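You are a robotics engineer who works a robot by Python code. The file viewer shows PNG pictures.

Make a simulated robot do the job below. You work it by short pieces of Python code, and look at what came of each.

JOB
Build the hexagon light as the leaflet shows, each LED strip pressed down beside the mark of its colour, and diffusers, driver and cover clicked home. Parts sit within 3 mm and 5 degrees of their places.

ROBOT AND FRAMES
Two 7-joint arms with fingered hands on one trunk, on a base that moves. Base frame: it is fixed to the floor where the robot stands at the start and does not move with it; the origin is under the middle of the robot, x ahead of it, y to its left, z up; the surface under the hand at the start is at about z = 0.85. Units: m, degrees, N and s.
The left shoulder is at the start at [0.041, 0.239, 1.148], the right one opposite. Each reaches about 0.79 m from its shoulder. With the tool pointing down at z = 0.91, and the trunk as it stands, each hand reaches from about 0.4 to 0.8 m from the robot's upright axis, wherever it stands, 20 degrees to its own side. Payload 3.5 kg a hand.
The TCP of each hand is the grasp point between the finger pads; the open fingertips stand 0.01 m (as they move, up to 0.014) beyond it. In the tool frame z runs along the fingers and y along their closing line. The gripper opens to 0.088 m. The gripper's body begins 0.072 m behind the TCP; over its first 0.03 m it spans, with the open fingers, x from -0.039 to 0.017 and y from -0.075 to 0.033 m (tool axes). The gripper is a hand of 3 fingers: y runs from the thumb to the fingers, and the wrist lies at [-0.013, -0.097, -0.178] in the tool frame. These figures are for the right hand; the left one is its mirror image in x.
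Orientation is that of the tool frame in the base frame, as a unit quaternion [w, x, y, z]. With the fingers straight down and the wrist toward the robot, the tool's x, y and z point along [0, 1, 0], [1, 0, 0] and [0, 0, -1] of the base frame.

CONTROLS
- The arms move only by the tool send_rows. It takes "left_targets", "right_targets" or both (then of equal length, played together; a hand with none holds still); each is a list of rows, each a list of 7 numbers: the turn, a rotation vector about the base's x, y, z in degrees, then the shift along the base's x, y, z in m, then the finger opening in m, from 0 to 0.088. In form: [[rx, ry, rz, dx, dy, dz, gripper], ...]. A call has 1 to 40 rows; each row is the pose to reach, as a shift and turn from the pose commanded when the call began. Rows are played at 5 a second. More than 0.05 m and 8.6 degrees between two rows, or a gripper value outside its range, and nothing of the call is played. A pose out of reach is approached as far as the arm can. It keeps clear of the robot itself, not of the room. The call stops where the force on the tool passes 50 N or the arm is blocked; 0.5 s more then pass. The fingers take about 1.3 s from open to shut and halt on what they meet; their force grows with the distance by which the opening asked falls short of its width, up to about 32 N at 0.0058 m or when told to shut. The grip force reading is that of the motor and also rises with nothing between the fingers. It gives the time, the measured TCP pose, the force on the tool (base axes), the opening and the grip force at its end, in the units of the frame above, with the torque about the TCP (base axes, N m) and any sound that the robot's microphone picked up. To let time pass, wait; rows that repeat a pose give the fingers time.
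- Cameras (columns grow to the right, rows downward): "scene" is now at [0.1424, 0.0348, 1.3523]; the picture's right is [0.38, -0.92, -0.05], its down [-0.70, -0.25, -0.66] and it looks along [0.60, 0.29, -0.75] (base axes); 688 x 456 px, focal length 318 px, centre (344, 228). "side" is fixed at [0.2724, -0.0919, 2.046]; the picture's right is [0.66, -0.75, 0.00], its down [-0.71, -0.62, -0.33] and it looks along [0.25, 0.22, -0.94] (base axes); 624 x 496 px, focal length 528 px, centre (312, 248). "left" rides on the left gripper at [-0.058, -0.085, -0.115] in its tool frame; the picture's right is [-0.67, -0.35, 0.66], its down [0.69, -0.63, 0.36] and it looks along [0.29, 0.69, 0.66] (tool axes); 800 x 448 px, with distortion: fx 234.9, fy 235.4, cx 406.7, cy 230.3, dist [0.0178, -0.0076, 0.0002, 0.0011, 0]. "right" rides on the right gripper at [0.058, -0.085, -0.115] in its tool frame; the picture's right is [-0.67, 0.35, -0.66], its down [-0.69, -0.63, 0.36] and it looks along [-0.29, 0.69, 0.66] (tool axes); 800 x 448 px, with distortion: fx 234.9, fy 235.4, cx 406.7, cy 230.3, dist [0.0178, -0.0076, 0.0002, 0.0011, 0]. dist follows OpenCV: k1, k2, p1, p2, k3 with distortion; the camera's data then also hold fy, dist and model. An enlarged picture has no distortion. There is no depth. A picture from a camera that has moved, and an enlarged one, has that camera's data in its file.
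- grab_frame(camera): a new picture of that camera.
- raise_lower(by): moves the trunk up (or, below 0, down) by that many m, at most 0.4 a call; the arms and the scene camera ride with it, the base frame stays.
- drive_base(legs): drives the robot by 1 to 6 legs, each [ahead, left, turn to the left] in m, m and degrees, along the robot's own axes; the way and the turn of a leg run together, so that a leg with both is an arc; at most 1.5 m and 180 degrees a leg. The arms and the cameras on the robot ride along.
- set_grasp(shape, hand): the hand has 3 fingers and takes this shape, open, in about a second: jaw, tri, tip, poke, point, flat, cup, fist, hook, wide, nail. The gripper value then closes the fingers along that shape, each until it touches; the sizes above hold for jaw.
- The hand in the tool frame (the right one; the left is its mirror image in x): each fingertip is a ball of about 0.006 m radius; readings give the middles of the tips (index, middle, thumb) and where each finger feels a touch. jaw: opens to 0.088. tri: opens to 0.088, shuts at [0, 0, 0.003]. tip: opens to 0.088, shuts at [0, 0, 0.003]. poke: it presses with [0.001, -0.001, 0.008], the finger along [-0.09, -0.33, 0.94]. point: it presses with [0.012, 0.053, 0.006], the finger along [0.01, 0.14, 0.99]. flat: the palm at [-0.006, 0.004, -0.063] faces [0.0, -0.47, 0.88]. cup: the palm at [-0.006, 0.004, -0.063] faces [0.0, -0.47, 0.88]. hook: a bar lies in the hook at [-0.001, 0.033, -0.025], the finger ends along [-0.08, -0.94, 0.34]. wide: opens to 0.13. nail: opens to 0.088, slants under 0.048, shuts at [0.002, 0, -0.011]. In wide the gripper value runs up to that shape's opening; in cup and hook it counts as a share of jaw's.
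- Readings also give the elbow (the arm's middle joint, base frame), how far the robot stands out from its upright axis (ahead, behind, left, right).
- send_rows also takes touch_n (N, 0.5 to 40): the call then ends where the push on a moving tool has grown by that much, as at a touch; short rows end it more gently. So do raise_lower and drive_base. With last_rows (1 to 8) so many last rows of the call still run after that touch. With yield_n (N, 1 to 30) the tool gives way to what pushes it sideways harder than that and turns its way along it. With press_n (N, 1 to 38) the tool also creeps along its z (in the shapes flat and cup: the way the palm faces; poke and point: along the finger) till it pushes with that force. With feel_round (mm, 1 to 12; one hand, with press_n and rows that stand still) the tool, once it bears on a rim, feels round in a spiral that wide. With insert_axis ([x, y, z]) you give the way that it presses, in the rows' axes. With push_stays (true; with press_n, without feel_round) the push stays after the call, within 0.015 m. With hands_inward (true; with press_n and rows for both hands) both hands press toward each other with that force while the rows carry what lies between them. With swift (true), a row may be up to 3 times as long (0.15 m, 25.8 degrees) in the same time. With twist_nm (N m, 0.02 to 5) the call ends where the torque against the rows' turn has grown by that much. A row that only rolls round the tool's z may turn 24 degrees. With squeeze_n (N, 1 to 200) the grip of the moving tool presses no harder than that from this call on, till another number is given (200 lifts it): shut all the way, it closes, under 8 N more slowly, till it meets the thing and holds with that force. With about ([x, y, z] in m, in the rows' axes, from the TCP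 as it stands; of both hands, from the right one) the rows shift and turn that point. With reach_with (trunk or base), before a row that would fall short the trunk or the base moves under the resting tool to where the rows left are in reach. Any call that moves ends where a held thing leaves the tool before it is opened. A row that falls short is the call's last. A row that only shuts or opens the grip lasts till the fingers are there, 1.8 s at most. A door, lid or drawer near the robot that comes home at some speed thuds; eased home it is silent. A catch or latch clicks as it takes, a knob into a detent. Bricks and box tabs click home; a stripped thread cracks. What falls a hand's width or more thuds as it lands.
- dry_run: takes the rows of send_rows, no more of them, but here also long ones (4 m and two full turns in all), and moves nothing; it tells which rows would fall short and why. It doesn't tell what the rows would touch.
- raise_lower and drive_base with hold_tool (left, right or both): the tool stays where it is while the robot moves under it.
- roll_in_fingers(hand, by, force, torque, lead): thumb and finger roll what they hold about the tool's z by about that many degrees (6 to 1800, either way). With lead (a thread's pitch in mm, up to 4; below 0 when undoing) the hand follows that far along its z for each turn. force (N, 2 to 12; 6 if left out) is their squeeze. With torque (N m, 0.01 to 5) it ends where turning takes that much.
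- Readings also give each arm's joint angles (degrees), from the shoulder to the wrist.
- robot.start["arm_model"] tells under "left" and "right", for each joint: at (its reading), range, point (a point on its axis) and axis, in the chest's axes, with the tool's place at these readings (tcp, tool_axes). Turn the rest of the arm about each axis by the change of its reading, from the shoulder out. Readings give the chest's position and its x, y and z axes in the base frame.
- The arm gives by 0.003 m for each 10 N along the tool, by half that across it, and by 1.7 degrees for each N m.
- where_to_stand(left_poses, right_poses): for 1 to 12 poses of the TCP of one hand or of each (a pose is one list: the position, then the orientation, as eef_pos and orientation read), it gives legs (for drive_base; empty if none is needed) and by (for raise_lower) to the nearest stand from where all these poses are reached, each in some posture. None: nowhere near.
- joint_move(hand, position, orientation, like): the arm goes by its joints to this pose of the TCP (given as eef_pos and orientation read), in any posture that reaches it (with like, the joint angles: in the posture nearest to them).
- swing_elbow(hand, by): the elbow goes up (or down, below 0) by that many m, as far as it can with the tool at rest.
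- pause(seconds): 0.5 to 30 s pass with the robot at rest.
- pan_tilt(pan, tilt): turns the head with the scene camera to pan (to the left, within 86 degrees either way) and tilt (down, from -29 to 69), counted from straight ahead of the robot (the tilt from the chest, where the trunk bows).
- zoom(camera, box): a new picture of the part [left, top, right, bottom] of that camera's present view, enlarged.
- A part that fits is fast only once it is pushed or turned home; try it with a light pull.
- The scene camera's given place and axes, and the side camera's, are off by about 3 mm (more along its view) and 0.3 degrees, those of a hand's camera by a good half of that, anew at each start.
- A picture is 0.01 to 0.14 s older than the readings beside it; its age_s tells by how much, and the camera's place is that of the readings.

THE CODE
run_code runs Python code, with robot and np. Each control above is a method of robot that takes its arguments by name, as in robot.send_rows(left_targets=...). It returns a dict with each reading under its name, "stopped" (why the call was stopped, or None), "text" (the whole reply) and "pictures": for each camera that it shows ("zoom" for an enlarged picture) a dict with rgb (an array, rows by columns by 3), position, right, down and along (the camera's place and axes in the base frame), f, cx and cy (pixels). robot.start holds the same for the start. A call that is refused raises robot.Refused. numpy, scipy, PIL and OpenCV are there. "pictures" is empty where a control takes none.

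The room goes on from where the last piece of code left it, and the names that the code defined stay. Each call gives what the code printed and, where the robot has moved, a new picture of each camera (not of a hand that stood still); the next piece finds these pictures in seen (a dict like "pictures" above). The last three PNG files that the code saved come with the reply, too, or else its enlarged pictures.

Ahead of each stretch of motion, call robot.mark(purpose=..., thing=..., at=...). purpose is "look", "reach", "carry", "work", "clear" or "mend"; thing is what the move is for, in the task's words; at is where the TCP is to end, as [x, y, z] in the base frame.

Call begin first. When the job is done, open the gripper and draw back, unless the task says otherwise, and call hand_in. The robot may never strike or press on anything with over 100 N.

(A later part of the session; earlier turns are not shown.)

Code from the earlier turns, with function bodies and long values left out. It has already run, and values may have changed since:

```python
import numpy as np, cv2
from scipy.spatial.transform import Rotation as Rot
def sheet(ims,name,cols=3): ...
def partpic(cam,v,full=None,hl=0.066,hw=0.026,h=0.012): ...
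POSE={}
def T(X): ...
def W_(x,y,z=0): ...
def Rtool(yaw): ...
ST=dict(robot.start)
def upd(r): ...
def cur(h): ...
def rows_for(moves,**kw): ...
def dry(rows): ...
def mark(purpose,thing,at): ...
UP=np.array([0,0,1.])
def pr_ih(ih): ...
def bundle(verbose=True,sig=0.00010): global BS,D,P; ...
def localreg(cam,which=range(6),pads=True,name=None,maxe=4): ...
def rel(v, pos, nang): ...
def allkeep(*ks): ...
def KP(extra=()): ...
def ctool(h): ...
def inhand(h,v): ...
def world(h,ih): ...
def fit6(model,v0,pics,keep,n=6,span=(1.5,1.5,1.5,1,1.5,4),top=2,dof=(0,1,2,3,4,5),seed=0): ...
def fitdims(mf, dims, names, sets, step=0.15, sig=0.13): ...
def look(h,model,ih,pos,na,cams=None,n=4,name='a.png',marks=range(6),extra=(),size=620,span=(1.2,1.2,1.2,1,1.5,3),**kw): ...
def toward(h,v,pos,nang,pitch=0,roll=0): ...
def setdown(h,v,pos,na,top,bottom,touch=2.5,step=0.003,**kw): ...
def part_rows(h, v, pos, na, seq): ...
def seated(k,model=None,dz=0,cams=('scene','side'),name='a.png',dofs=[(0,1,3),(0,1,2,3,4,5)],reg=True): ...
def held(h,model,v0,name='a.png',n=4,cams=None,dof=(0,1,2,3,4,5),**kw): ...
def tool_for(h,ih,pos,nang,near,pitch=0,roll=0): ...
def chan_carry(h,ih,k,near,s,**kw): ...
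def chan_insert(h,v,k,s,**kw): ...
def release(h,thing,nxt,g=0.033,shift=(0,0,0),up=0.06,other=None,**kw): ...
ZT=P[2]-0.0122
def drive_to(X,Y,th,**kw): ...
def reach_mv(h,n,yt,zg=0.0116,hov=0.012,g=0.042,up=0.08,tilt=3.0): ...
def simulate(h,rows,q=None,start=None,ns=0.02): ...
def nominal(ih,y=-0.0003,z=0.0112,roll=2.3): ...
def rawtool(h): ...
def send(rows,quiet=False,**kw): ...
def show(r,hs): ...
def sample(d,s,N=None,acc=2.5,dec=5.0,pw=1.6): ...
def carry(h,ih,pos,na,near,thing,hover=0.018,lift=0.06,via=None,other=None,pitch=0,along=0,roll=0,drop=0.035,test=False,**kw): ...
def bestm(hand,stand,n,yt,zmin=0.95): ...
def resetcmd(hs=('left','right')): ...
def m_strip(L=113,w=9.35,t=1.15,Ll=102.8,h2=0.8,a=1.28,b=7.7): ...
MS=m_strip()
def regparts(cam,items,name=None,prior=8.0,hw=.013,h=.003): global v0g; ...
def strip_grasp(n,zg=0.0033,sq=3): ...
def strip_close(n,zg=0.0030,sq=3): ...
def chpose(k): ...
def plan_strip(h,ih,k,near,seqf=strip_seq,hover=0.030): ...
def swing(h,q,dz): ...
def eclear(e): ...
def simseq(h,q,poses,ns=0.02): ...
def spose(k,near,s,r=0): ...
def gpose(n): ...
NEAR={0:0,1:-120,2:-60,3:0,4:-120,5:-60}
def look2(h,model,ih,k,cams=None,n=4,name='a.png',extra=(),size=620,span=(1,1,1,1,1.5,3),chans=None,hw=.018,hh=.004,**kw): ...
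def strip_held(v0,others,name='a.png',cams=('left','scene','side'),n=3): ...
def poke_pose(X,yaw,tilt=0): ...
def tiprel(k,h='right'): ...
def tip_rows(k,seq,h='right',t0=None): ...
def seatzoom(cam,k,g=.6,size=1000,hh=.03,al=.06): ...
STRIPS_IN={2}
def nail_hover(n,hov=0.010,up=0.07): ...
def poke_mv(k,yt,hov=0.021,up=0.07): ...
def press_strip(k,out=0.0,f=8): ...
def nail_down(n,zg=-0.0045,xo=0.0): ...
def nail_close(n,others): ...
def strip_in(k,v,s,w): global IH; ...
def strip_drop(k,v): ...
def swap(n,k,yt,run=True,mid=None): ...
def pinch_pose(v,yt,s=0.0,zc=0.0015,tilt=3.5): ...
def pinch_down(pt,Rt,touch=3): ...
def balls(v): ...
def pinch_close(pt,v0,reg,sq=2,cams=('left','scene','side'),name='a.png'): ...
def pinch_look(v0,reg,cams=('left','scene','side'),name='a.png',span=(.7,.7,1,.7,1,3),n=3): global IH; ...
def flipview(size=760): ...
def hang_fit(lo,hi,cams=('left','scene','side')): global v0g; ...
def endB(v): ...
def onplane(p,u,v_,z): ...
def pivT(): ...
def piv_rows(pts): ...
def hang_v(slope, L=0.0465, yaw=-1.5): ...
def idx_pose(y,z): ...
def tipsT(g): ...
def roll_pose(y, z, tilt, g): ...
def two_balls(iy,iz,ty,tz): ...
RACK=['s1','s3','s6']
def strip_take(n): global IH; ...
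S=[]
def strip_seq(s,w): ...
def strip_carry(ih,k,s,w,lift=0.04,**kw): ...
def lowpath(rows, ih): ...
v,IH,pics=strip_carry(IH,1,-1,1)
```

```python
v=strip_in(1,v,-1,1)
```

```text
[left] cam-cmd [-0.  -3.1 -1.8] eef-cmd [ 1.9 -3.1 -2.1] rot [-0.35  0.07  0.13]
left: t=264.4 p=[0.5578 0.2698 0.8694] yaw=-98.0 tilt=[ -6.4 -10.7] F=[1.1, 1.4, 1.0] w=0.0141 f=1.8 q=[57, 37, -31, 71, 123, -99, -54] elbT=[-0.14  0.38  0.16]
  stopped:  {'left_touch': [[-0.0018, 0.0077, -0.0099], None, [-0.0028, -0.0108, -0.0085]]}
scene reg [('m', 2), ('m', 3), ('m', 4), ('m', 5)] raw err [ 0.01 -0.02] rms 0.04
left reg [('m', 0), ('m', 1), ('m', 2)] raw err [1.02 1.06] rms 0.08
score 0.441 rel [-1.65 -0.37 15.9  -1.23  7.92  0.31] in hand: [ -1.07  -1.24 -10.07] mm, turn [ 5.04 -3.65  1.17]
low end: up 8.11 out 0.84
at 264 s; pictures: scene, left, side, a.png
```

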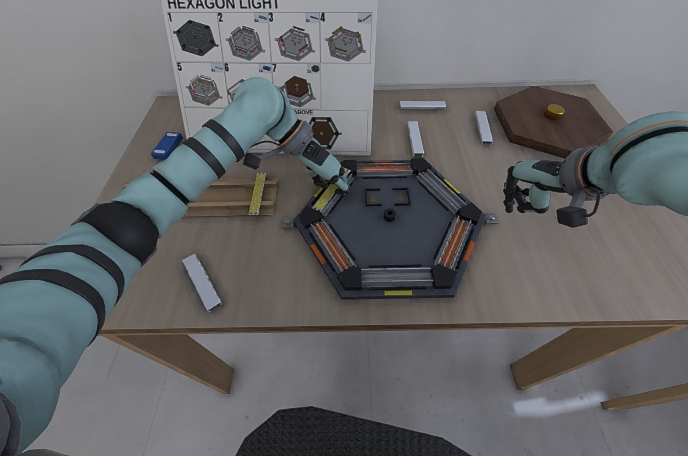

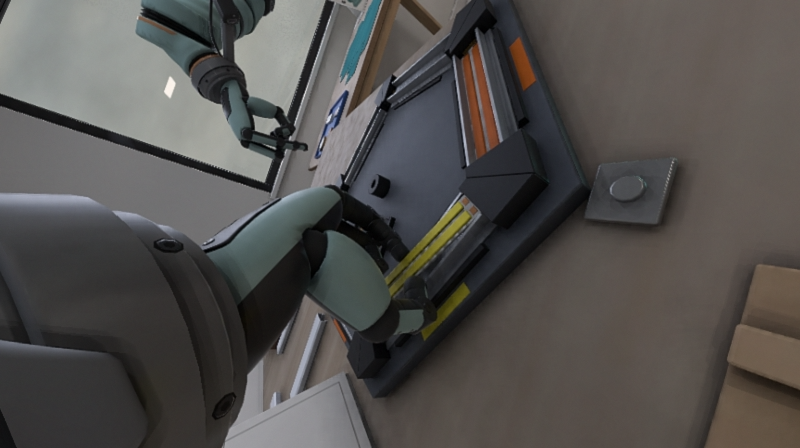

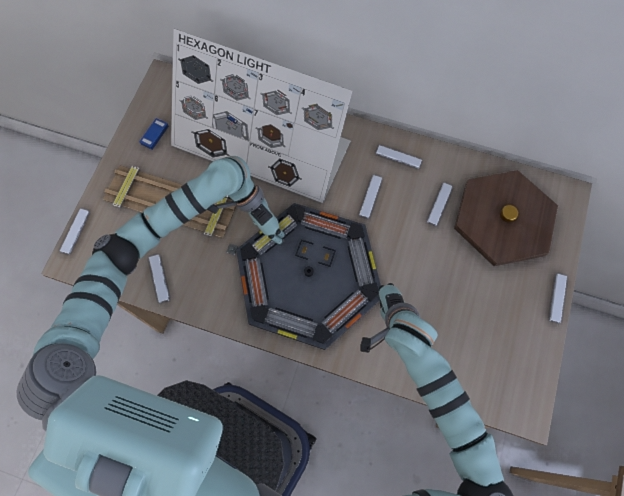

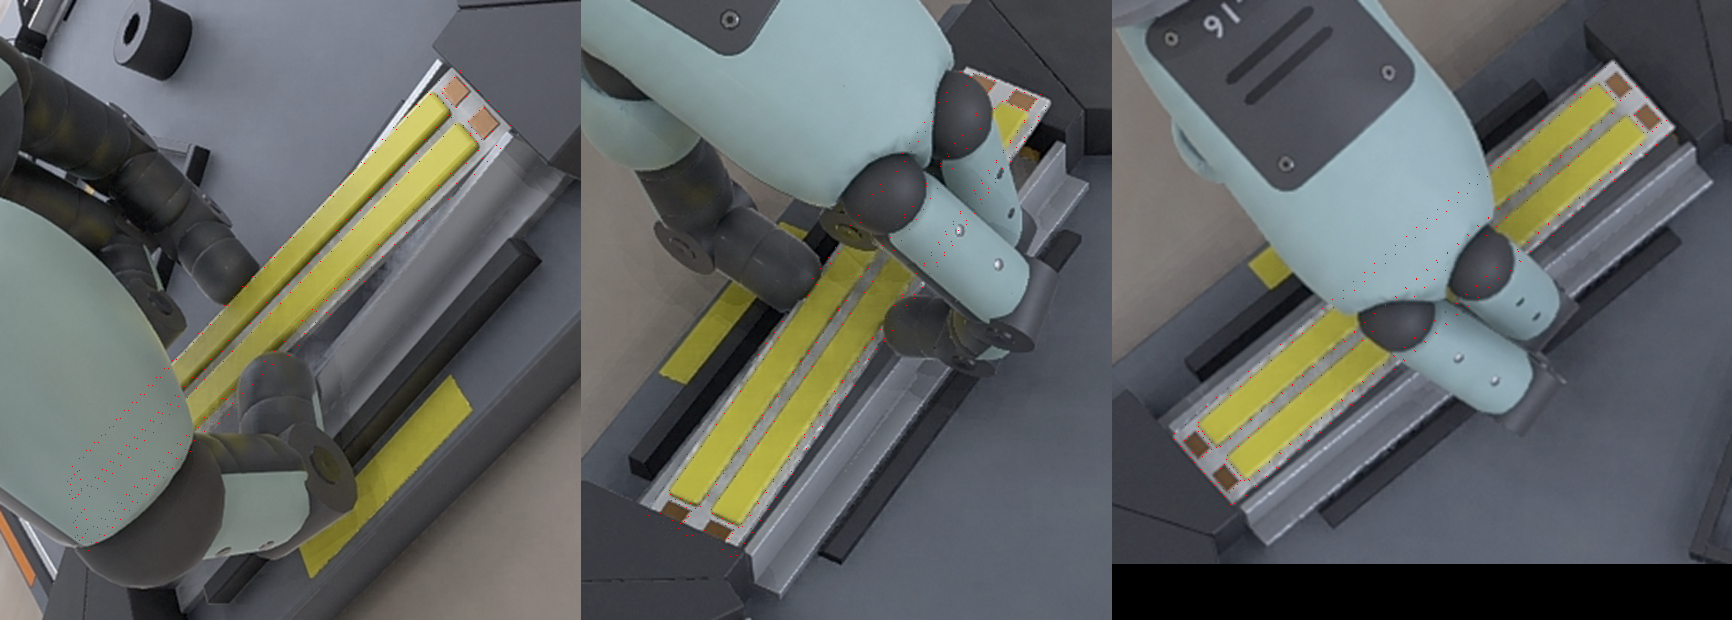

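```python
pos,na=chpose(1)
rows=part_rows('left',v,pos,na,[(-0.7,-0.2,16.2,-0.9,8.6,0,None,1),(-0.9,0,16.1,-0.4,11.3,0,None,2)])
r=send({'left':rows}); v,IH,pics=look2('left',MS,IH,1,span=(1,1,1,1,3,3)); r_=rel(v,pos,na)
lo=r_[2]-56.5*np.sin(np.radians(r_[4])); print('low end',lo,r_[1]-56.5*np.sin(np.radians(r_[3])))
if lo<7: v_=strip_drop(1,v)
```

```text
[left] cam-cmd [ 0.2 -2.2 -0.3] eef-cmd [ 0.7 -1.3 -2.3] rot [-0.28 -0.09 -0.08]
left: t=265.4 p=[0.5579 0.2718 0.8696] yaw=-97.7 tilt=[ -7.2 -14.1] F=[-0.5, 0.2, 1.1] w=0.0141 f=1.8 q=[54, 37, -29, 74, 120, -96, -56] elbT=[-0.14  0.39  0.15]
  stopped:  {'left_touch': [[-0.0021, 0.0072, -0.0099], None, [-0.003, -0.0107, -0.0097]]}
scene reg [('m', 2), ('m', 3), ('m', 4), ('m', 5)] raw err [0.03 0.01] rms 0.04
left reg [('m', 1)] raw err [1.9  0.51] rms 0.06
regparts [ 1.29  0.32 -0.66 -0.37  0.71  0.12] 0.482 tool shift [-0.5  1.4 -1.2] vs eef [-1.   0.5  0.8] vs cmd [-0.4 -0.8 -1.5]
score 0.421 rel [-1.69  0.29 15.82  0.23 13.6  -1.23] in hand: [-1.63 -1.11 -9.43] mm, turn [ 3.84 -1.33  0.46]
low end 2.5344706097036642 0.0631950728367999
  [left] cam-cmd [ 0.1 -2.1 -1.4] eef-cmd [-0.1 -2.4 -0.3] rot [-0.29 -0.06 -0.05]
left: t=266.5 p=[0.5571 0.2705 0.8719] yaw=-97.7 tilt=[ -7.2 -14.1] F=[0.3, -0.2, -0.2] w=0.0271 f=0.0 q=[54, 37, -29, 74, 121, -96, -56] elbT=[-0.14  0.38  0.15]
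scene reg [('m', 2), ('m', 3), ('m', 4), ('m', 5)] raw err [0.06 0.03] rms 0.04
seat 1 0.404 [ 0.49  0.2  -0.51  0.02  0.04 -1.21]
at 267 s; pictures: scene, left, side
```

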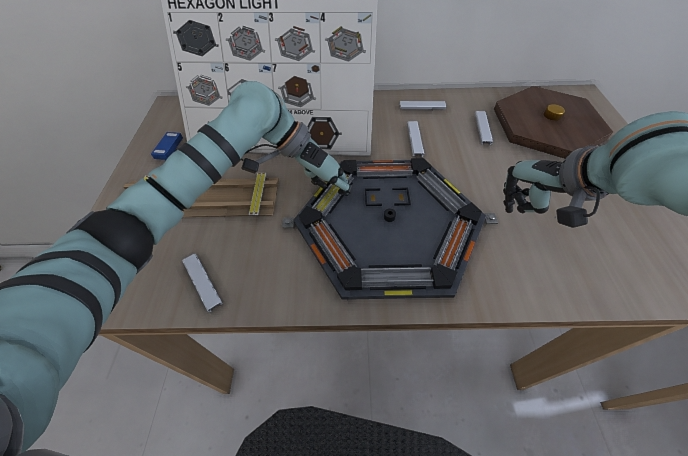

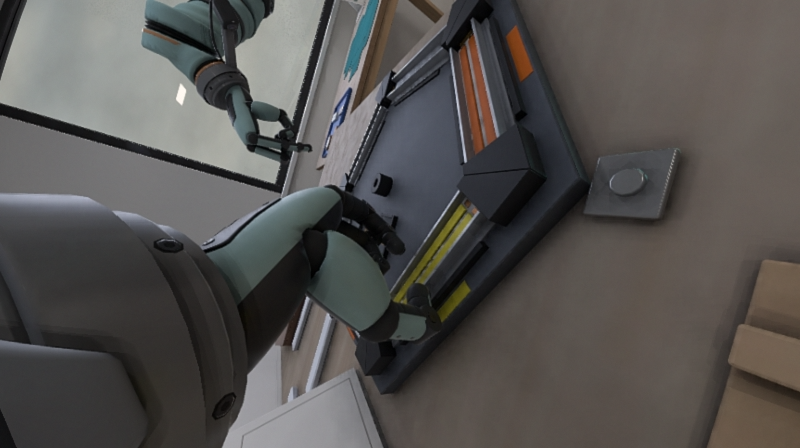

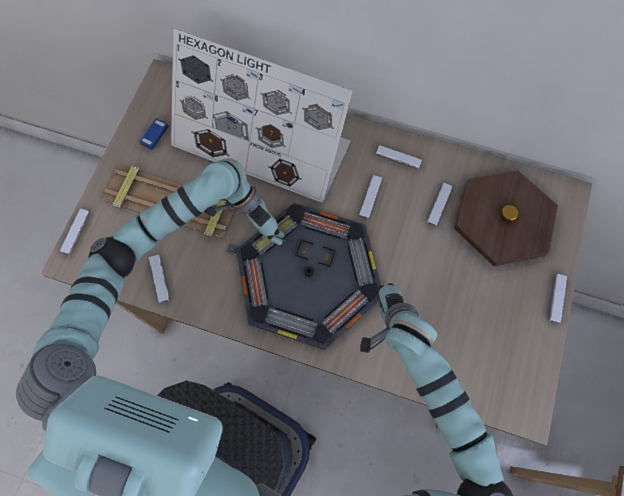

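```python
def nail_hover(n,hov=0.015,up=0.06):
    gp,Rt=pinch_pose(POSE[n],-90); return [(gp+UP*up,Rt,0.027),(gp+UP*hov,None,None)],gp
resetcmd()
def swap(n,k,yt,run=True,mid=None,lift=0.06):
    p,R=cur('left'); w,gp=nail_hover(n); pr,Rr=cur('right')
    mv={'left':[(p+UP*lift,None,None)]+(mid or [])+w,'right':[(pr,None,None)]+poke_mv(k,yt)}
    rows=rows_for(mv); t=dry(rows); print(len(rows['left']),t[:200 if 'every row is in' not in t else 22])
    for h in rows:
        o=simulate(h,rows[h]); print(h,round(min(x[2] for x in o)),round(min(x[3][2] for x in o),3),o[-1][0].round())
    print('hands apart',[round(np.linalg.norm(p+a[3:6]-pr-b[3:6]),2) for a,b in zip(rows['left'],rows['right'])])
    if not run or 'every row is in reach' not in t: return
    mark('reach','yellow LED strip',gp); r=send(rows)
    localreg('scene',pads=False); localreg('right',pads=False); print(tiprel(k))
    sheet([seatzoom('right',k),seatzoom('scene',k,size=700)],'a.png')
print(RACK); swap('s1',1,30)
```

```text
['s1', 's6']
16 every row is in reach

left 16 0.153 [  45.   65.  -16.   39.  144. -121.  -60.]
right 33 0.219 [ 82.  11. -65.  65.  71. -68.  49.]
hands apart [np.float64(0.31), np.float64(0.3), np.float64(0.3), np.float64(0.31), np.float64(0.32), np.float64(0.32), np.float64(0.33), np.float64(0.34), np.float64(0.35), np.float64(0.36), np.float64(0.37), np.float64(0.38), np.float64(0.39), np.float64(0.39), np.float64(0.39), np.float64(0.39)]
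  [left] cam-cmd [ 0.8 -0.4 -0.2] eef-cmd [ 0.8 -0.5 -0.3] rot [0.13 0.13 0.23]
  [right] cam-cmd [ 0.5  0.1 -2.2] eef-cmd [ 1.8 -1.4 -2.8] rot [ 0.04 -0.09 -0.15]
left: t=270.6 p=[0.411  0.6352 0.8698] yaw=-66.9 tilt=[-3.1 -1.2] F=[0.5, 0.5, 0.7] w=0.0274 f=0.0 q=[44, 66, -20, 42, 146, -118, -61] elbT=[-0.19  0.52  0.22]
right: t=270.6 p=[0.5549 0.274  0.8854] yaw=52.6 tilt=[ 0.2 -0.1] F=[0.9, 0.4, 0.9] w=0.0002 f=0.1 q=[82, 11, -64, 66, 70, -68, 50] elbT=[-0.2  -0.17  0.22]
scene reg [('m', 2), ('m', 3), ('m', 4)] raw err [-0.    0.05] rms 0.02
right reg [('m', 1)] raw err [0.52 0.49] rms 0.02
[-2.1  1.7 20.6]
at 271 s; pictures: scene, right, left, side, a.png
```

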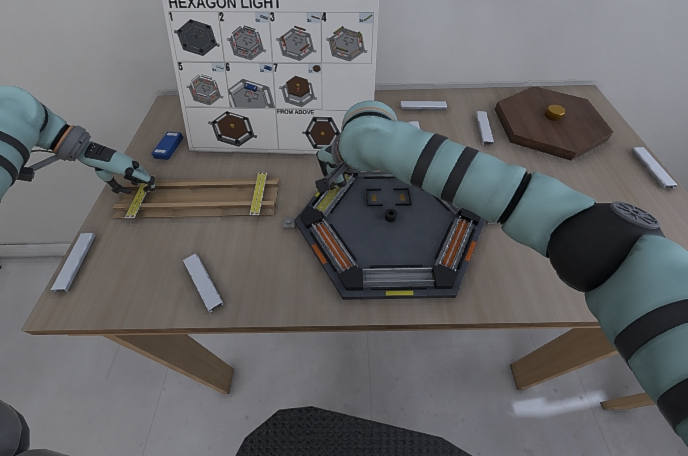

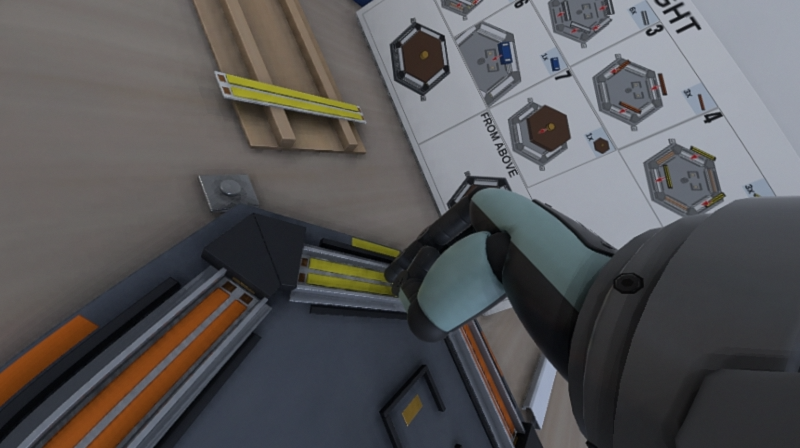

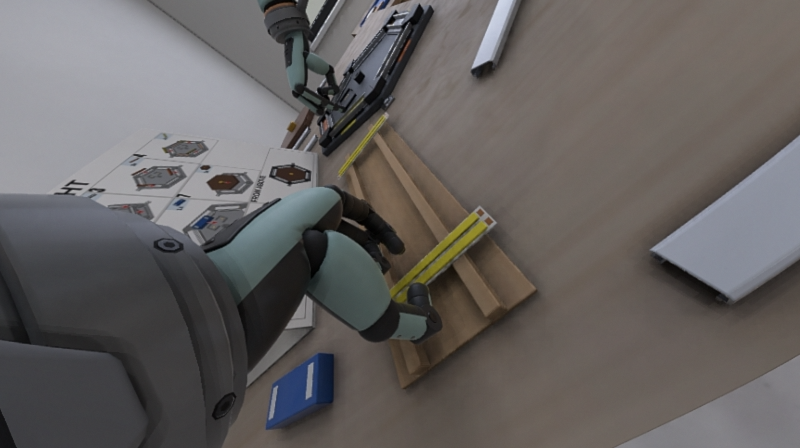

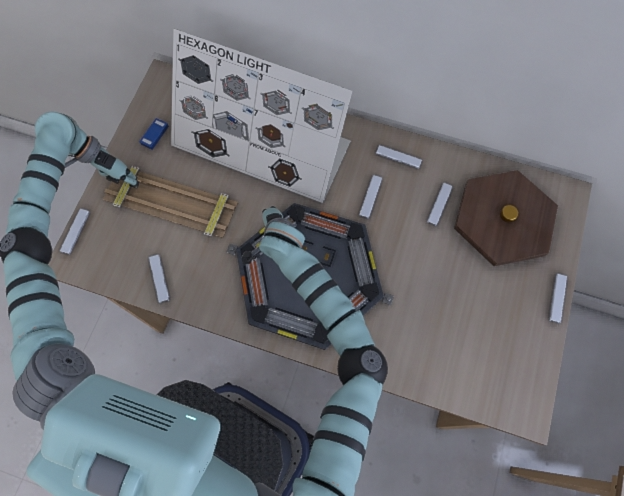

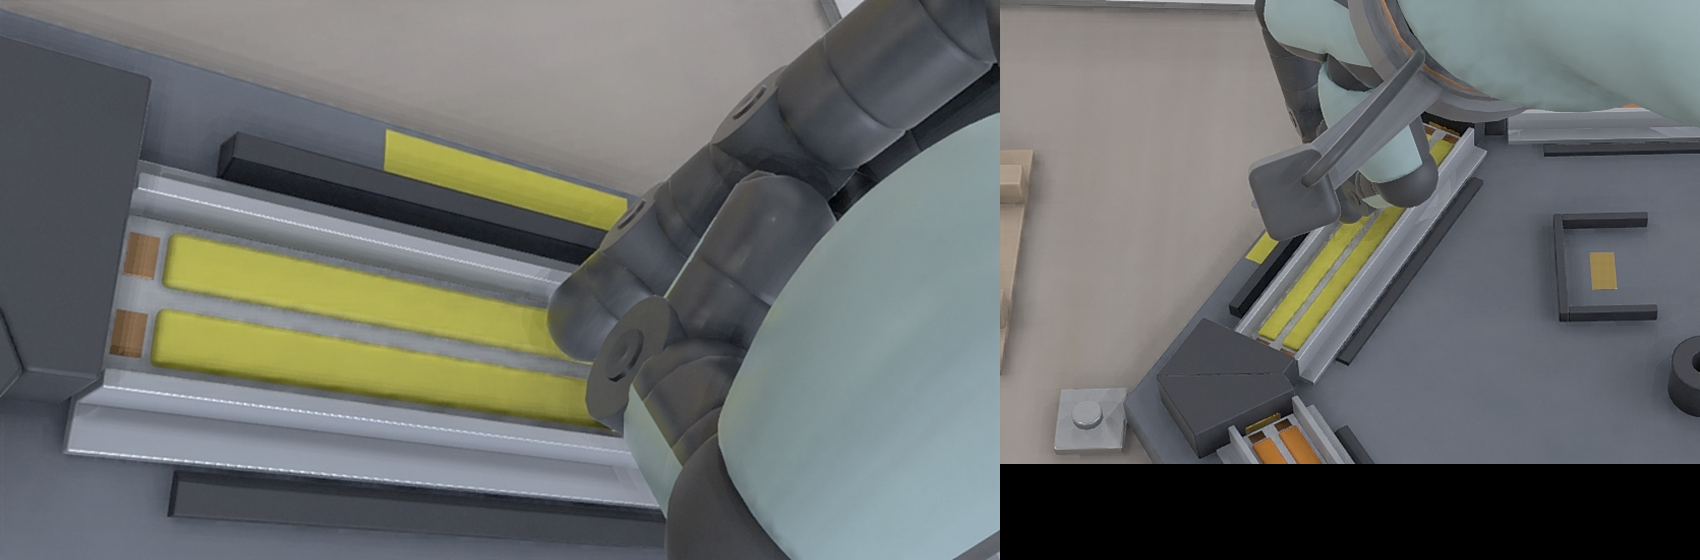

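```python
r=press_strip(1,out=-0.6)
if r.get('heard'):
    STRIPS_IN.add(1); PIN=np.array([-0.0018,-0.0015,-0.0110])
    regparts('left',[(MS,POSE[m]) for m in RACK],hw=.02,h=.01)
    DRVP=[partpic(c_,np.r_[POSE['drv'][:2],ZT,POSE['drv'][3],0,0],hl=.05,hw=.03,h=.02) for c_ in('left','scene','side')]
    D6P=[partpic(c_,POSE['d6']) for c_ in('left',)]
    v=strip_take('s1')
```

```text
[right] cam-cmd [-0.8 -0.8  1.4] eef-cmd [ 1.3 -1.1  0.8] rot [ 0.17  0.02 -0.17]
right: t=272.3 p=[0.5562 0.2718 0.8759] yaw=52.5 tilt=[ 0.3 -0.1] F=[-0.8, 1.0, 6.7] w=0.0002 f=0.0 q=[80, 11, -64, 66, 70, -67, 48] elbT=[-0.21 -0.18  0.21]
  stopped:  {'right_touch': [[0.0041, 0.0025, 0.0089], None, None], 'heard': 'snap'}
code8:31: RuntimeWarning: Mean of empty slice.
  xl=edge(ch2[yl-3:yl+8].mean(0),True,lev); xr=edge(ch2[yr-3:yr+8].mean(0),False,lev)
numpy/_core/_methods.py:136: RuntimeWarning: invalid value encountered in divide
  ret = um.true_divide(
right reg [('m', 1)] raw err [ 0.6  -0.58] rms 0.02
HEARD snap [-1.1 -0.5 11.2]
regparts [ 1.35  0.17 -1.56 -0.71  0.5   0.58] 0.427 tool shift [-1.8  1.5 -0.3] vs eef [-1.   0.5  0.8] vs cmd [-1.   1.2  0.2]
regparts [ 1.48  0.26 -1.41 -0.61  0.41  0.52] 0.426 tool shift [-1.8  1.4 -0.5] vs eef [-0.9  0.4  0.6] vs cmd [-1.   1.1  0.1]
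delta [  1.1  -1.4 -14.2] [-0.22 -0.2  -0.22]
  [left] cam-cmd [-0.7  1.  -0.6] eef-cmd [0.7 0.8 0.5] rot [0.23 0.12 0.03]
left: t=273.8 p=[0.412  0.6351 0.8563] yaw=-67.4 tilt=[-3.2 -1.3] F=[-0.3, 0.7, -0.1] w=0.0274 f=0.0 q=[44, 64, -20, 39, 145, -117, -63] elbT=[-0.19  0.51  0.21]
  stopped:  {'right_touch': [[0.0033, 0.0012, 0.0091], None, None]}
regparts [-0.71 -0.17 -0.5  -0.4   0.41  0.57] 0.426 tool shift [0.1 0.4 0.7] vs eef [-1.3  0.6 -0.4] vs cmd [-0.5  1.4  0.1]
left to go [-0.5 -0.2  0. ] [[1.5, -21.7, 2.1], [1.4, 19.5, 0.1]]
  [left] cam-cmd [-0.1  1.5 -0.5] eef-cmd [1.2 1.3 0.5] rot [0.24 0.13 0.06]
left: t=274.9 p=[0.412  0.6354 0.8564] yaw=-67.4 tilt=[-3.2 -1.3] F=[-0.2, -0.2, 0.1] w=0.0169 f=2.1 q=[44, 65, -20, 40, 145, -117, -63] elbT=[-0.19  0.51  0.21]
  stopped:  {'left_touch': [[-0.0016, 0.0075, -0.0112], None, [-0.0018, -0.0109, -0.0114]], 'right_touch': [[0.0031, -0.0078, 0.0043], None, None]}
[[-0.0015, 0.0126, -0.0109], [0.0065, -0.0031, -0.0412], [-0.0007, -0.0159, -0.0118]]
regparts [-0.9  -0.08 -0.19 -0.21  0.5   0.66] 0.403 tool shift [0.4 0.2 0.6] vs eef [-0.9  0.4 -0.5] vs cmd [0.3 1.7 0. ]
0.422 moved [-0.  -0.1  0.2 -1.5 -0.3  0.4] balls [[1.6, -14.0, 2.1], [1.7, 14.6, 1.1]] T [ 67.4 499.3  14.4] [-1.5 -0.3  0.4]
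in hand: [-2.75 -1.49 -9.74] mm, turn [3.76 0.15 1.24]
at 275 s; pictures: scene, right, left, side, a.png
```

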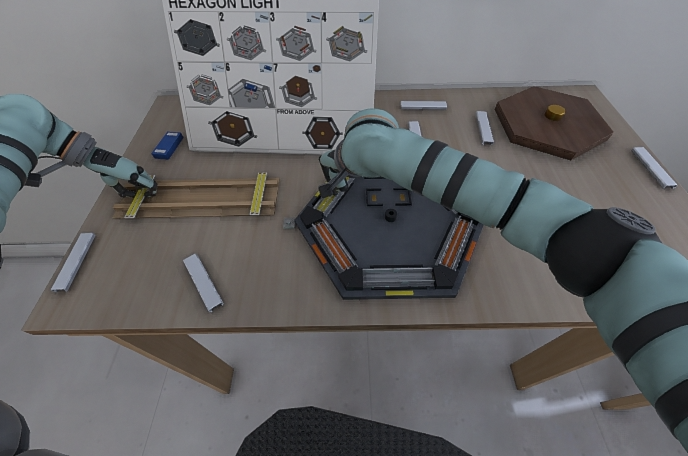

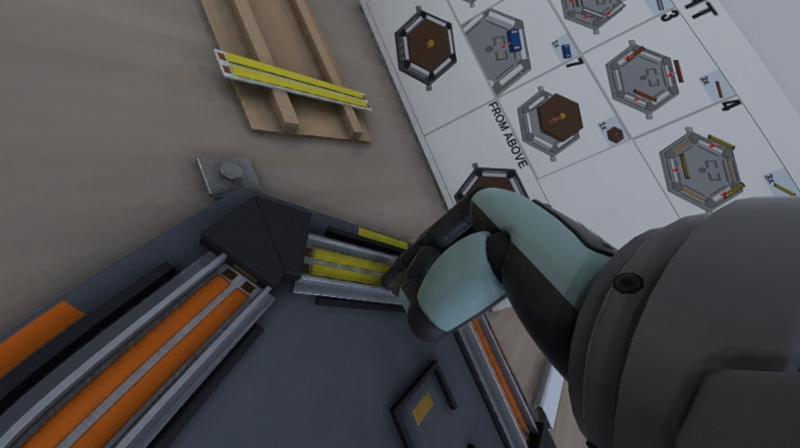

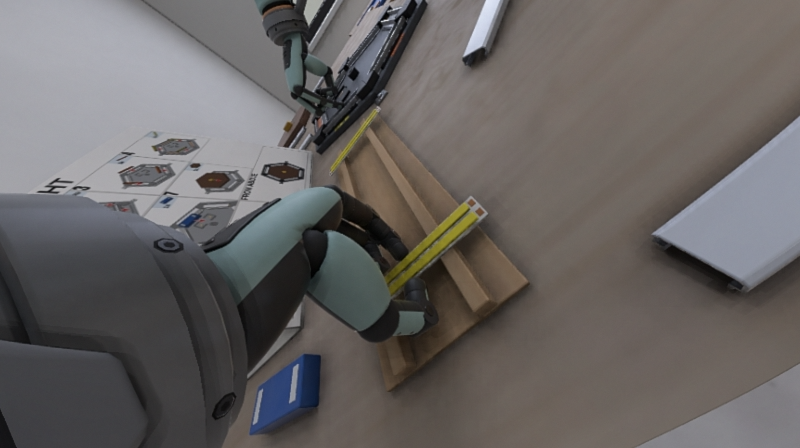

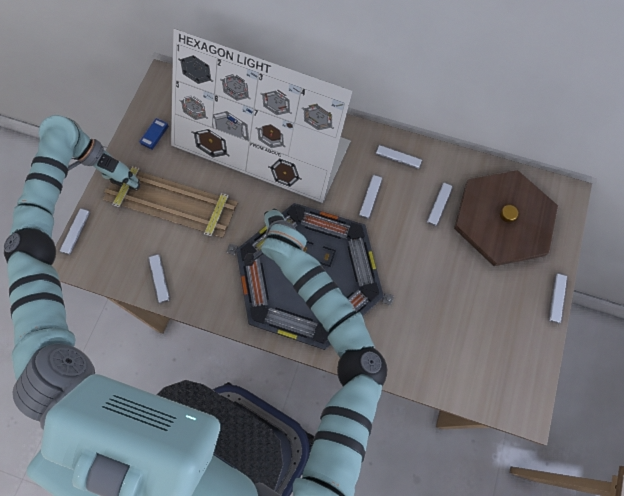

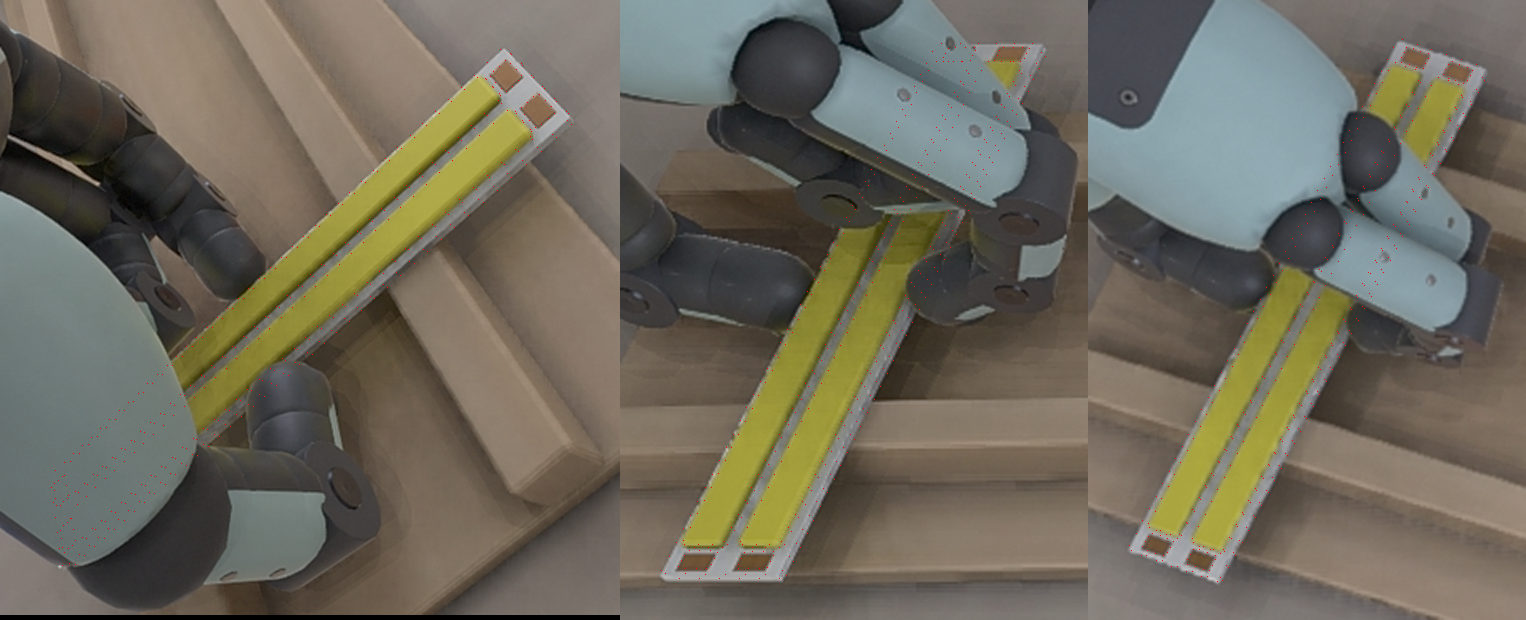

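```python
r=upd(robot.pause(seconds=0.5)); print(ST['time_s'],ST['left_width'],ST['left_finger_force'],r['left_touch'],r.get('left_mean force'),r.get('right_mean force'),ST['left_fingertips'])
pr,Rr=cur('right')
oth={'right':[(pr+UP*0.07,None,None),(W_(0.0,-0.12,0.11),Rtool(P[3]+20),None),(W_(-0.04,-0.29,0.10),Rtool(P[3]+20),None)]}
def strip_seq(s,w):
    return [(0.0*s,0,24.3,-1.3*s*w,-11.5*s,0,None,2),(0.2*s,0,20.9,-1.2*s*w,-11.5*s,0,None,1),(0.6*s,0,17.5,1.0*s*w,-11.8*s,0,None,4),(0.9*s,0,16.0,0.3*s*w,-12.2*s,0,None,2)]
for s in(-1,1):
    rows=strip_carry(IH,5,s,1,test=True,other=oth); o=simulate('left',rows['left']); print(s,len(o),min(x[2] for x in o),o[-1][0].round(),o[-1][3].round(2),dry(rows)[:22],lowpath(rows['left'],IH))
    print([round(np.linalg.norm(cur('left')[0]+a[3:6]-pr-b[3:6]),2) for a,b in zip(rows['left'],rows['right'])])
```

```text
275.4 0.0156 2.1 [[-0.0023, 0.0082, -0.0104], None, [-0.0021, -0.0095, -0.0111]] [0.16, -0.07, 0.0] [0.11, 0.29, 0.52] [[-0.0028, 0.0118, -0.0095], [0.0071, -0.003, -0.0423], [-0.0002, -0.0162, -0.0121]]
-1 20 18.37611290459205 [ 73.  16. -47.  58.  84. -64.  19.] [-0.12  0.24  0.19] every row is in reach
 [(497, 22), (480, 38), (444, 50), (405, 55), (365, 58), (325, 59), (285, 59), (245, 58), (205, 57), (165, 55), (125, 53), (86, 51), (46, 48), (6, 46), (-33, 42), (-67, 39), (-89, 36), (-102, 33), (-107, 31), (-108, 30)]
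[np.float64(0.39), np.float64(0.38), np.float64(0.36), np.float64(0.34), np.float64(0.33), np.float64(0.32), np.float64(0.31), np.float64(0.29), np.float64(0.28), np.float64(0.27), np.float64(0.26), np.float64(0.26), np.float64(0.25), np.float64(0.24), np.float64(0.23), np.float64(0.22), np.float64(0.22), np.float64(0.22), np.float64(0.22), np.float64(0.22)]
1 20 18.790986996708682 [ 71.  14. -50.  69.  57. -71.  31.] [-0.13  0.23  0.18] every row is in reach
 [(497, 22), (480, 38), (445, 50), (405, 55), (365, 58), (326, 59), (286, 59), (246, 58), (206, 57), (166, 55), (126, 53), (86, 51), (46, 48), (6, 45), (-33, 42), (-67, 39), (-89, 36), (-102, 33), (-107, 31), (-108, 30)]
[np.float64(0.39), np.float64(0.38), np.float64(0.36), np.float64(0.34), np.float64(0.33), np.float64(0.32), np.float64(0.31), np.float64(0.3), np.float64(0.29), np.float64(0.28), np.float64(0.27), np.float64(0.26), np.float64(0.25), np.float64(0.24), np.float64(0.23), np.float64(0.23), np.float64(0.22), np.float64(0.22), np.float64(0.22), np.float64(0.22)]
at 275 s; pictures: scene, side
```

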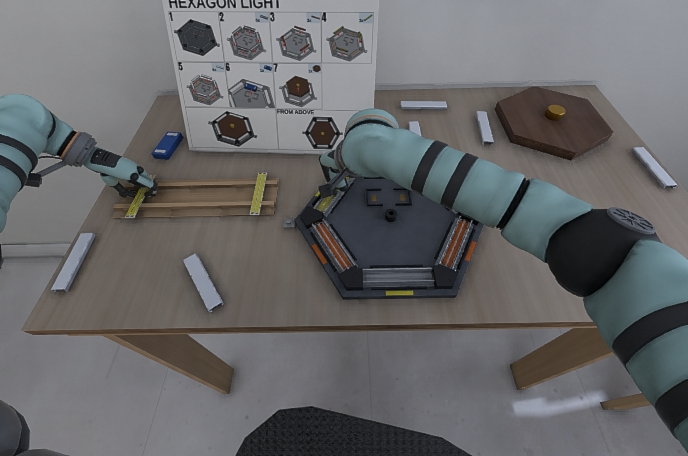

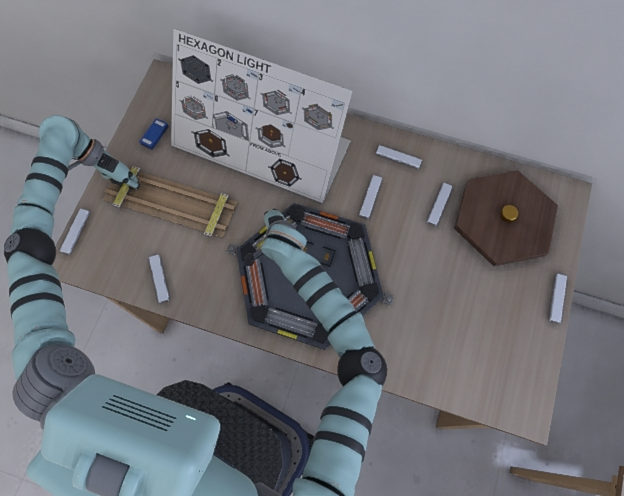

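```python
v,IH,pics=strip_carry(IH,5,1,1,other=oth); print(ST['left_touch'],ST['left_width'])
```

```text
[left] cam-cmd [0.7 3.4 0.3] eef-cmd [ 0.9  1.3 -1.2] rot [0.22 0.03 0.32]
  [right] cam-cmd [-0.7 -1.2 -2.6] eef-cmd [ 0.7 -2.7 -2.2] rot [ 0.01 -0.02  0.07]
left: t=280.6 p=[0.6437 0.0768 0.8821] yaw=-36.3 tilt=[  7.  -10.1] F=[-0.6, 0.6, 0.0] w=0.015 f=2.0 q=[71, 15, -50, 70, 57, -72, 32] elbT=[-0.13  0.24  0.17]
right: t=280.6 p=[ 0.6132 -0.1329  0.9496] yaw=43.1 tilt=[-0.  -0.1] F=[0.1, 0.1, 0.5] w=0.0002 f=0.1 q=[57, 75, -45, 104, 97, -65, 27] elbT=[-0.4  -0.44  0.27]
  stopped:  {'left_touch': [[-0.0028, 0.0081, -0.0104], None, [-0.0019, -0.0099, -0.0113]]}
scene reg [('m', 2), ('m', 3), ('m', 4)] raw err [0.15 0.05] rms 0.03
left no marks
regparts [ 0.79 -0.32 -0.18  0.08  0.67  0.28] 0.411 tool shift [-0.8 -0.6 -0.7] vs eef [-1.   1.6  0.7] vs cmd [-0.1  2.8 -0.5]
score 0.451 rel [ -0.95  -0.71  28.94   0.3  -13.47  -0.3 ] in hand: [ -2.41  -1.03 -10.02] mm, turn [4.08 1.93 1.13]
[[-0.0028, 0.0081, -0.0104], None, [-0.0019, -0.0099, -0.0113]] 0.015
at 281 s; pictures: scene, right, left, side, a.png
```

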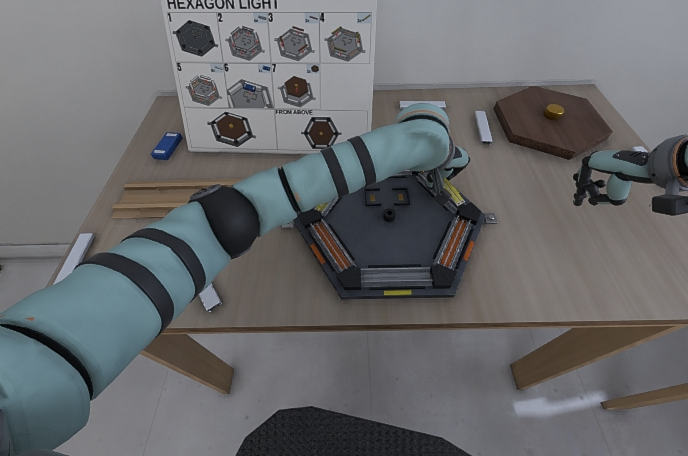

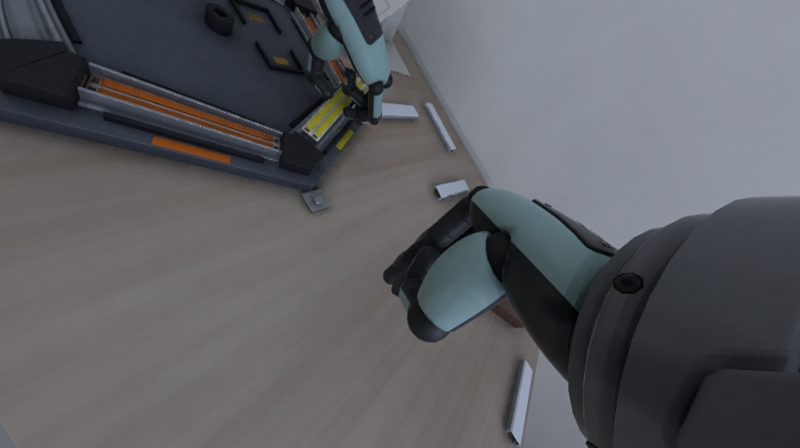

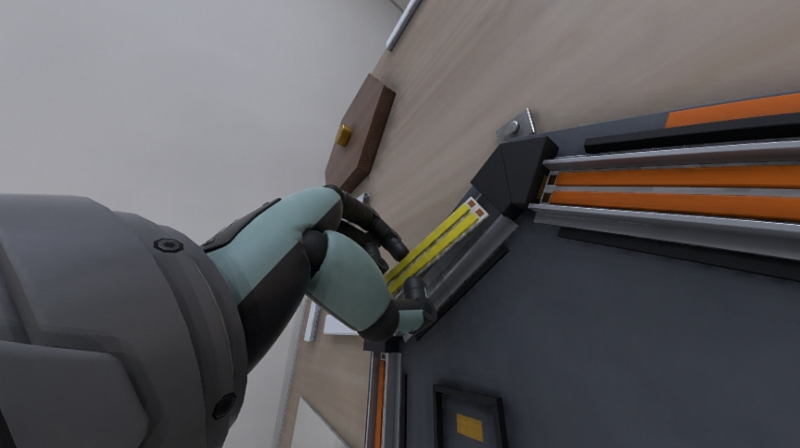

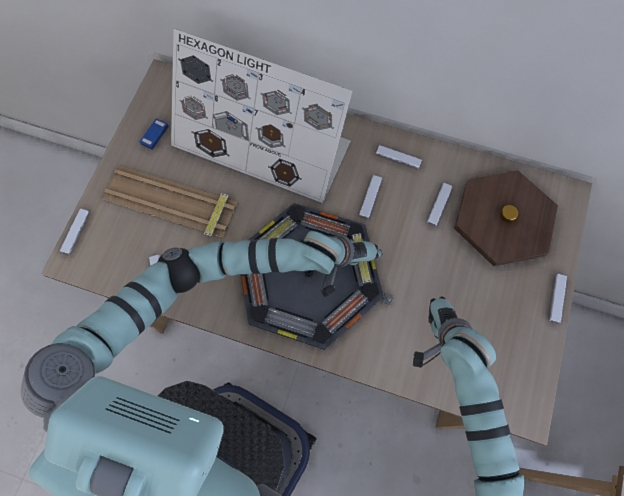

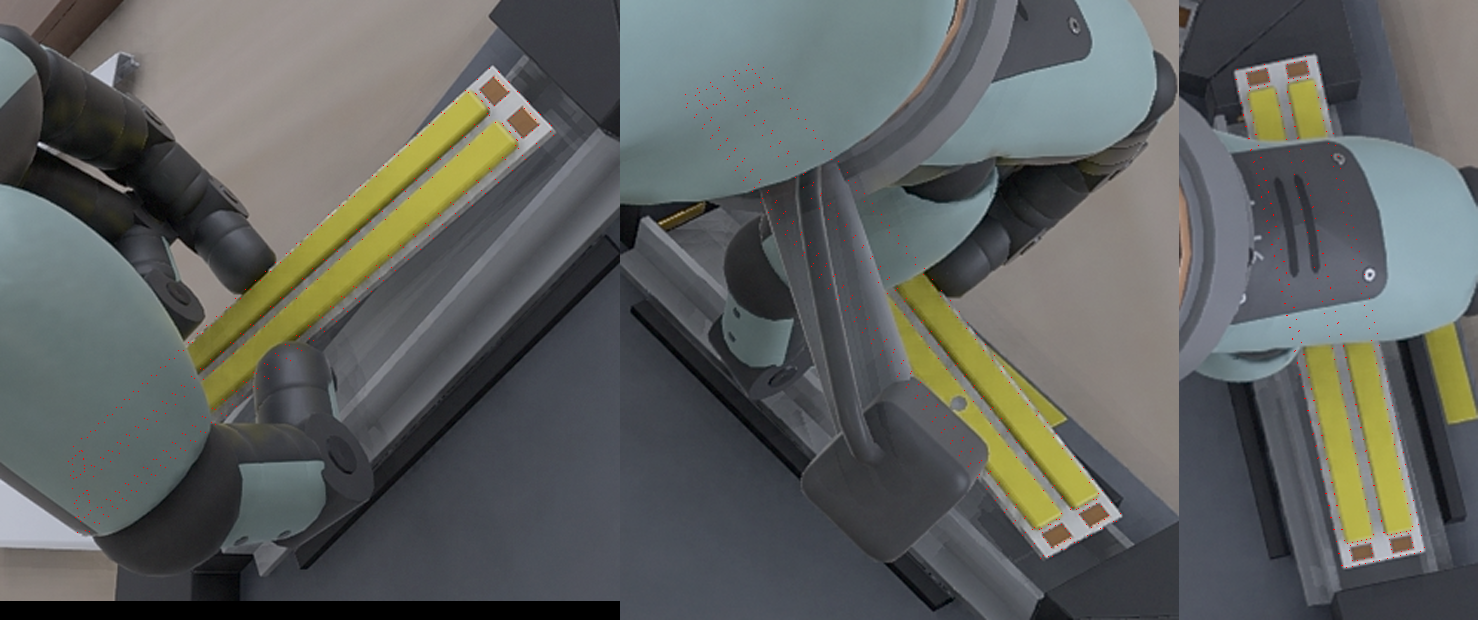

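```python
import inspect
v=strip_in(5,v,1,1)
```

```text
[left] cam-cmd [-0.2  0.2  0.1] eef-cmd [0.  0.8 0.1] rot [-0.14  0.18  0.23]
left: t=282.6 p=[0.6422 0.0742 0.8703] yaw=-36.4 tilt=[ 5.6 -9.5] F=[0.3, 0.3, 0.0] w=0.015 f=1.8 q=[70, 14, -50, 69, 56, -69, 30] elbT=[-0.13  0.24  0.17]
  stopped:  {'left_touch': [[-0.0015, 0.0082, -0.0104], None, [-0.0018, -0.0101, -0.0109]]}
scene reg [('m', 2), ('m', 3), ('m', 4)] raw err [0.01 0.04] rms 0.03
left no marks
regparts [-0.21  1.22  0.08 -1.29  0.12  0.1 ] 0.439 tool shift [-0.1  2.  -0.4] vs eef [-0.3  1.4 -0.4] vs cmd [-0.3  2.2 -0.3]
score 0.432 rel [  1.63  -0.33  16.86   0.21 -11.65  -0.76] in hand: [ -2.43  -1.56 -10.74] mm, turn [4.85 1.63 1.42]
low end: up 5.45 out -0.12
at 283 s; pictures: scene, left, side, a.png
```

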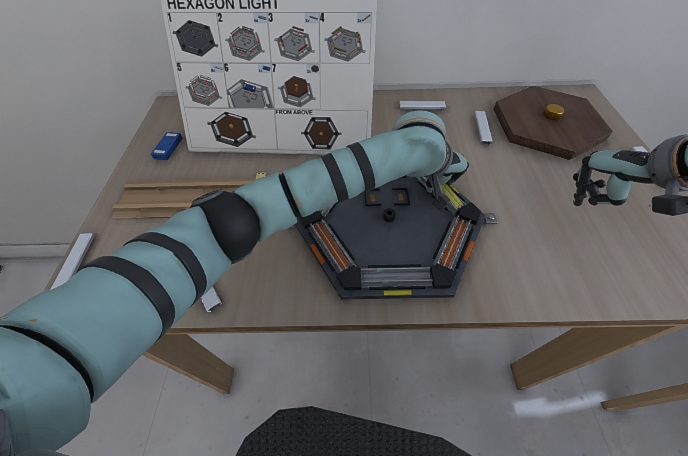

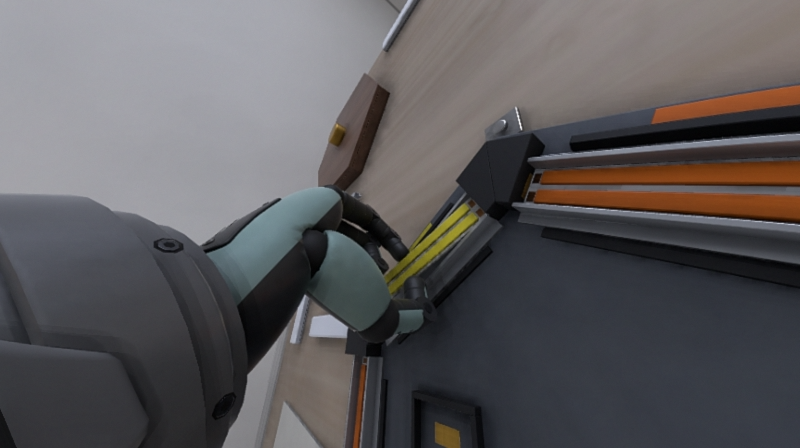

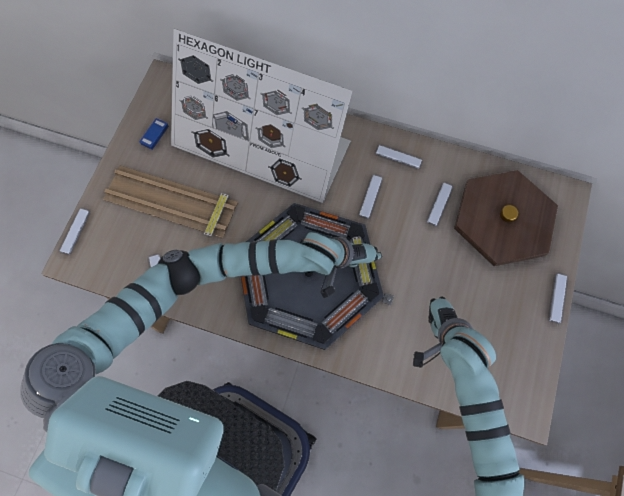

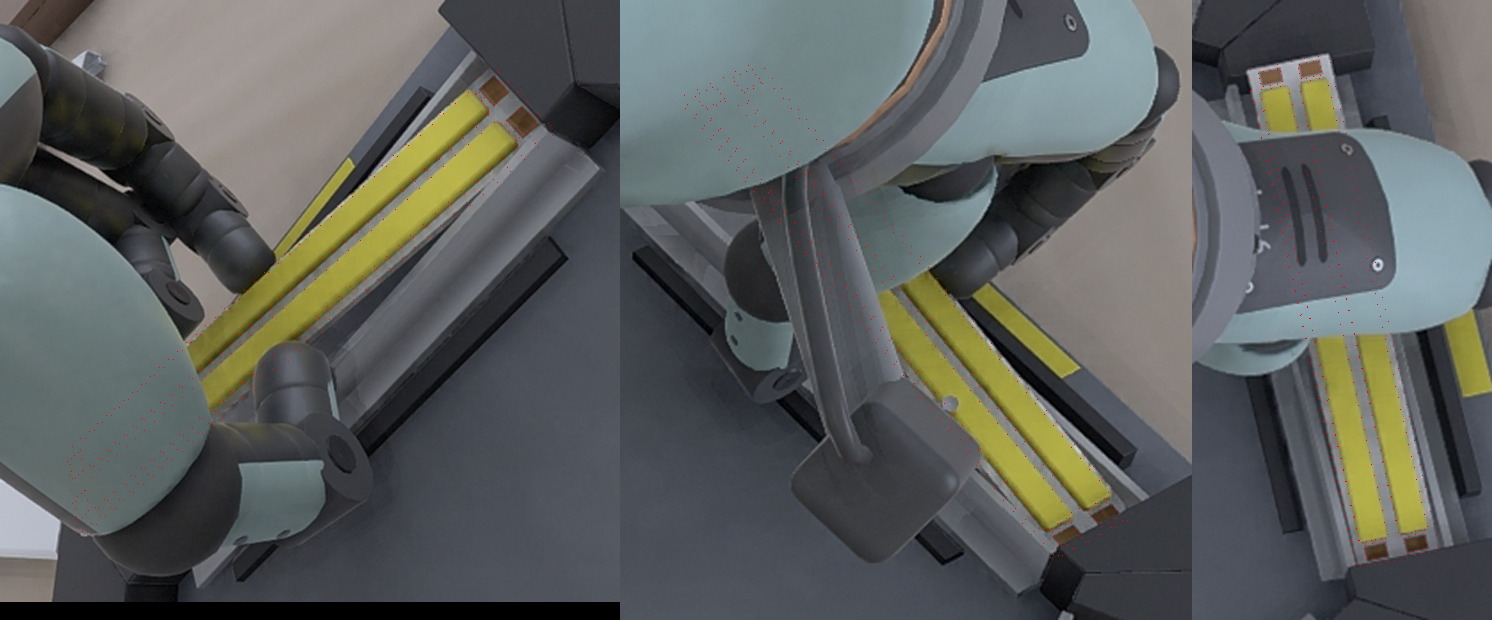

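```python
v=strip_drop(5,v)
```

```text
[left] cam-cmd [-0.4  0.3 -0.2] eef-cmd [-0.2  0.9 -0.2] rot [-0.15  0.2   0.24]
left: t=283.7 p=[0.6422 0.0742 0.8703] yaw=-36.2 tilt=[ 5.6 -9.5] F=[-0.1, 0.5, 0.0] w=0.0261 f=0.0 q=[70, 14, -50, 69, 56, -69, 30] elbT=[-0.13  0.24  0.17]
scene reg [('m', 2), ('m', 3), ('m', 4)] raw err [0.07 0.06] rms 0.05
seat 5 0.388 [ 0.24 -0.09  0.77  0.7  -0.06 -5.55]
at 284 s; pictures: scene, left, side, a.png
```

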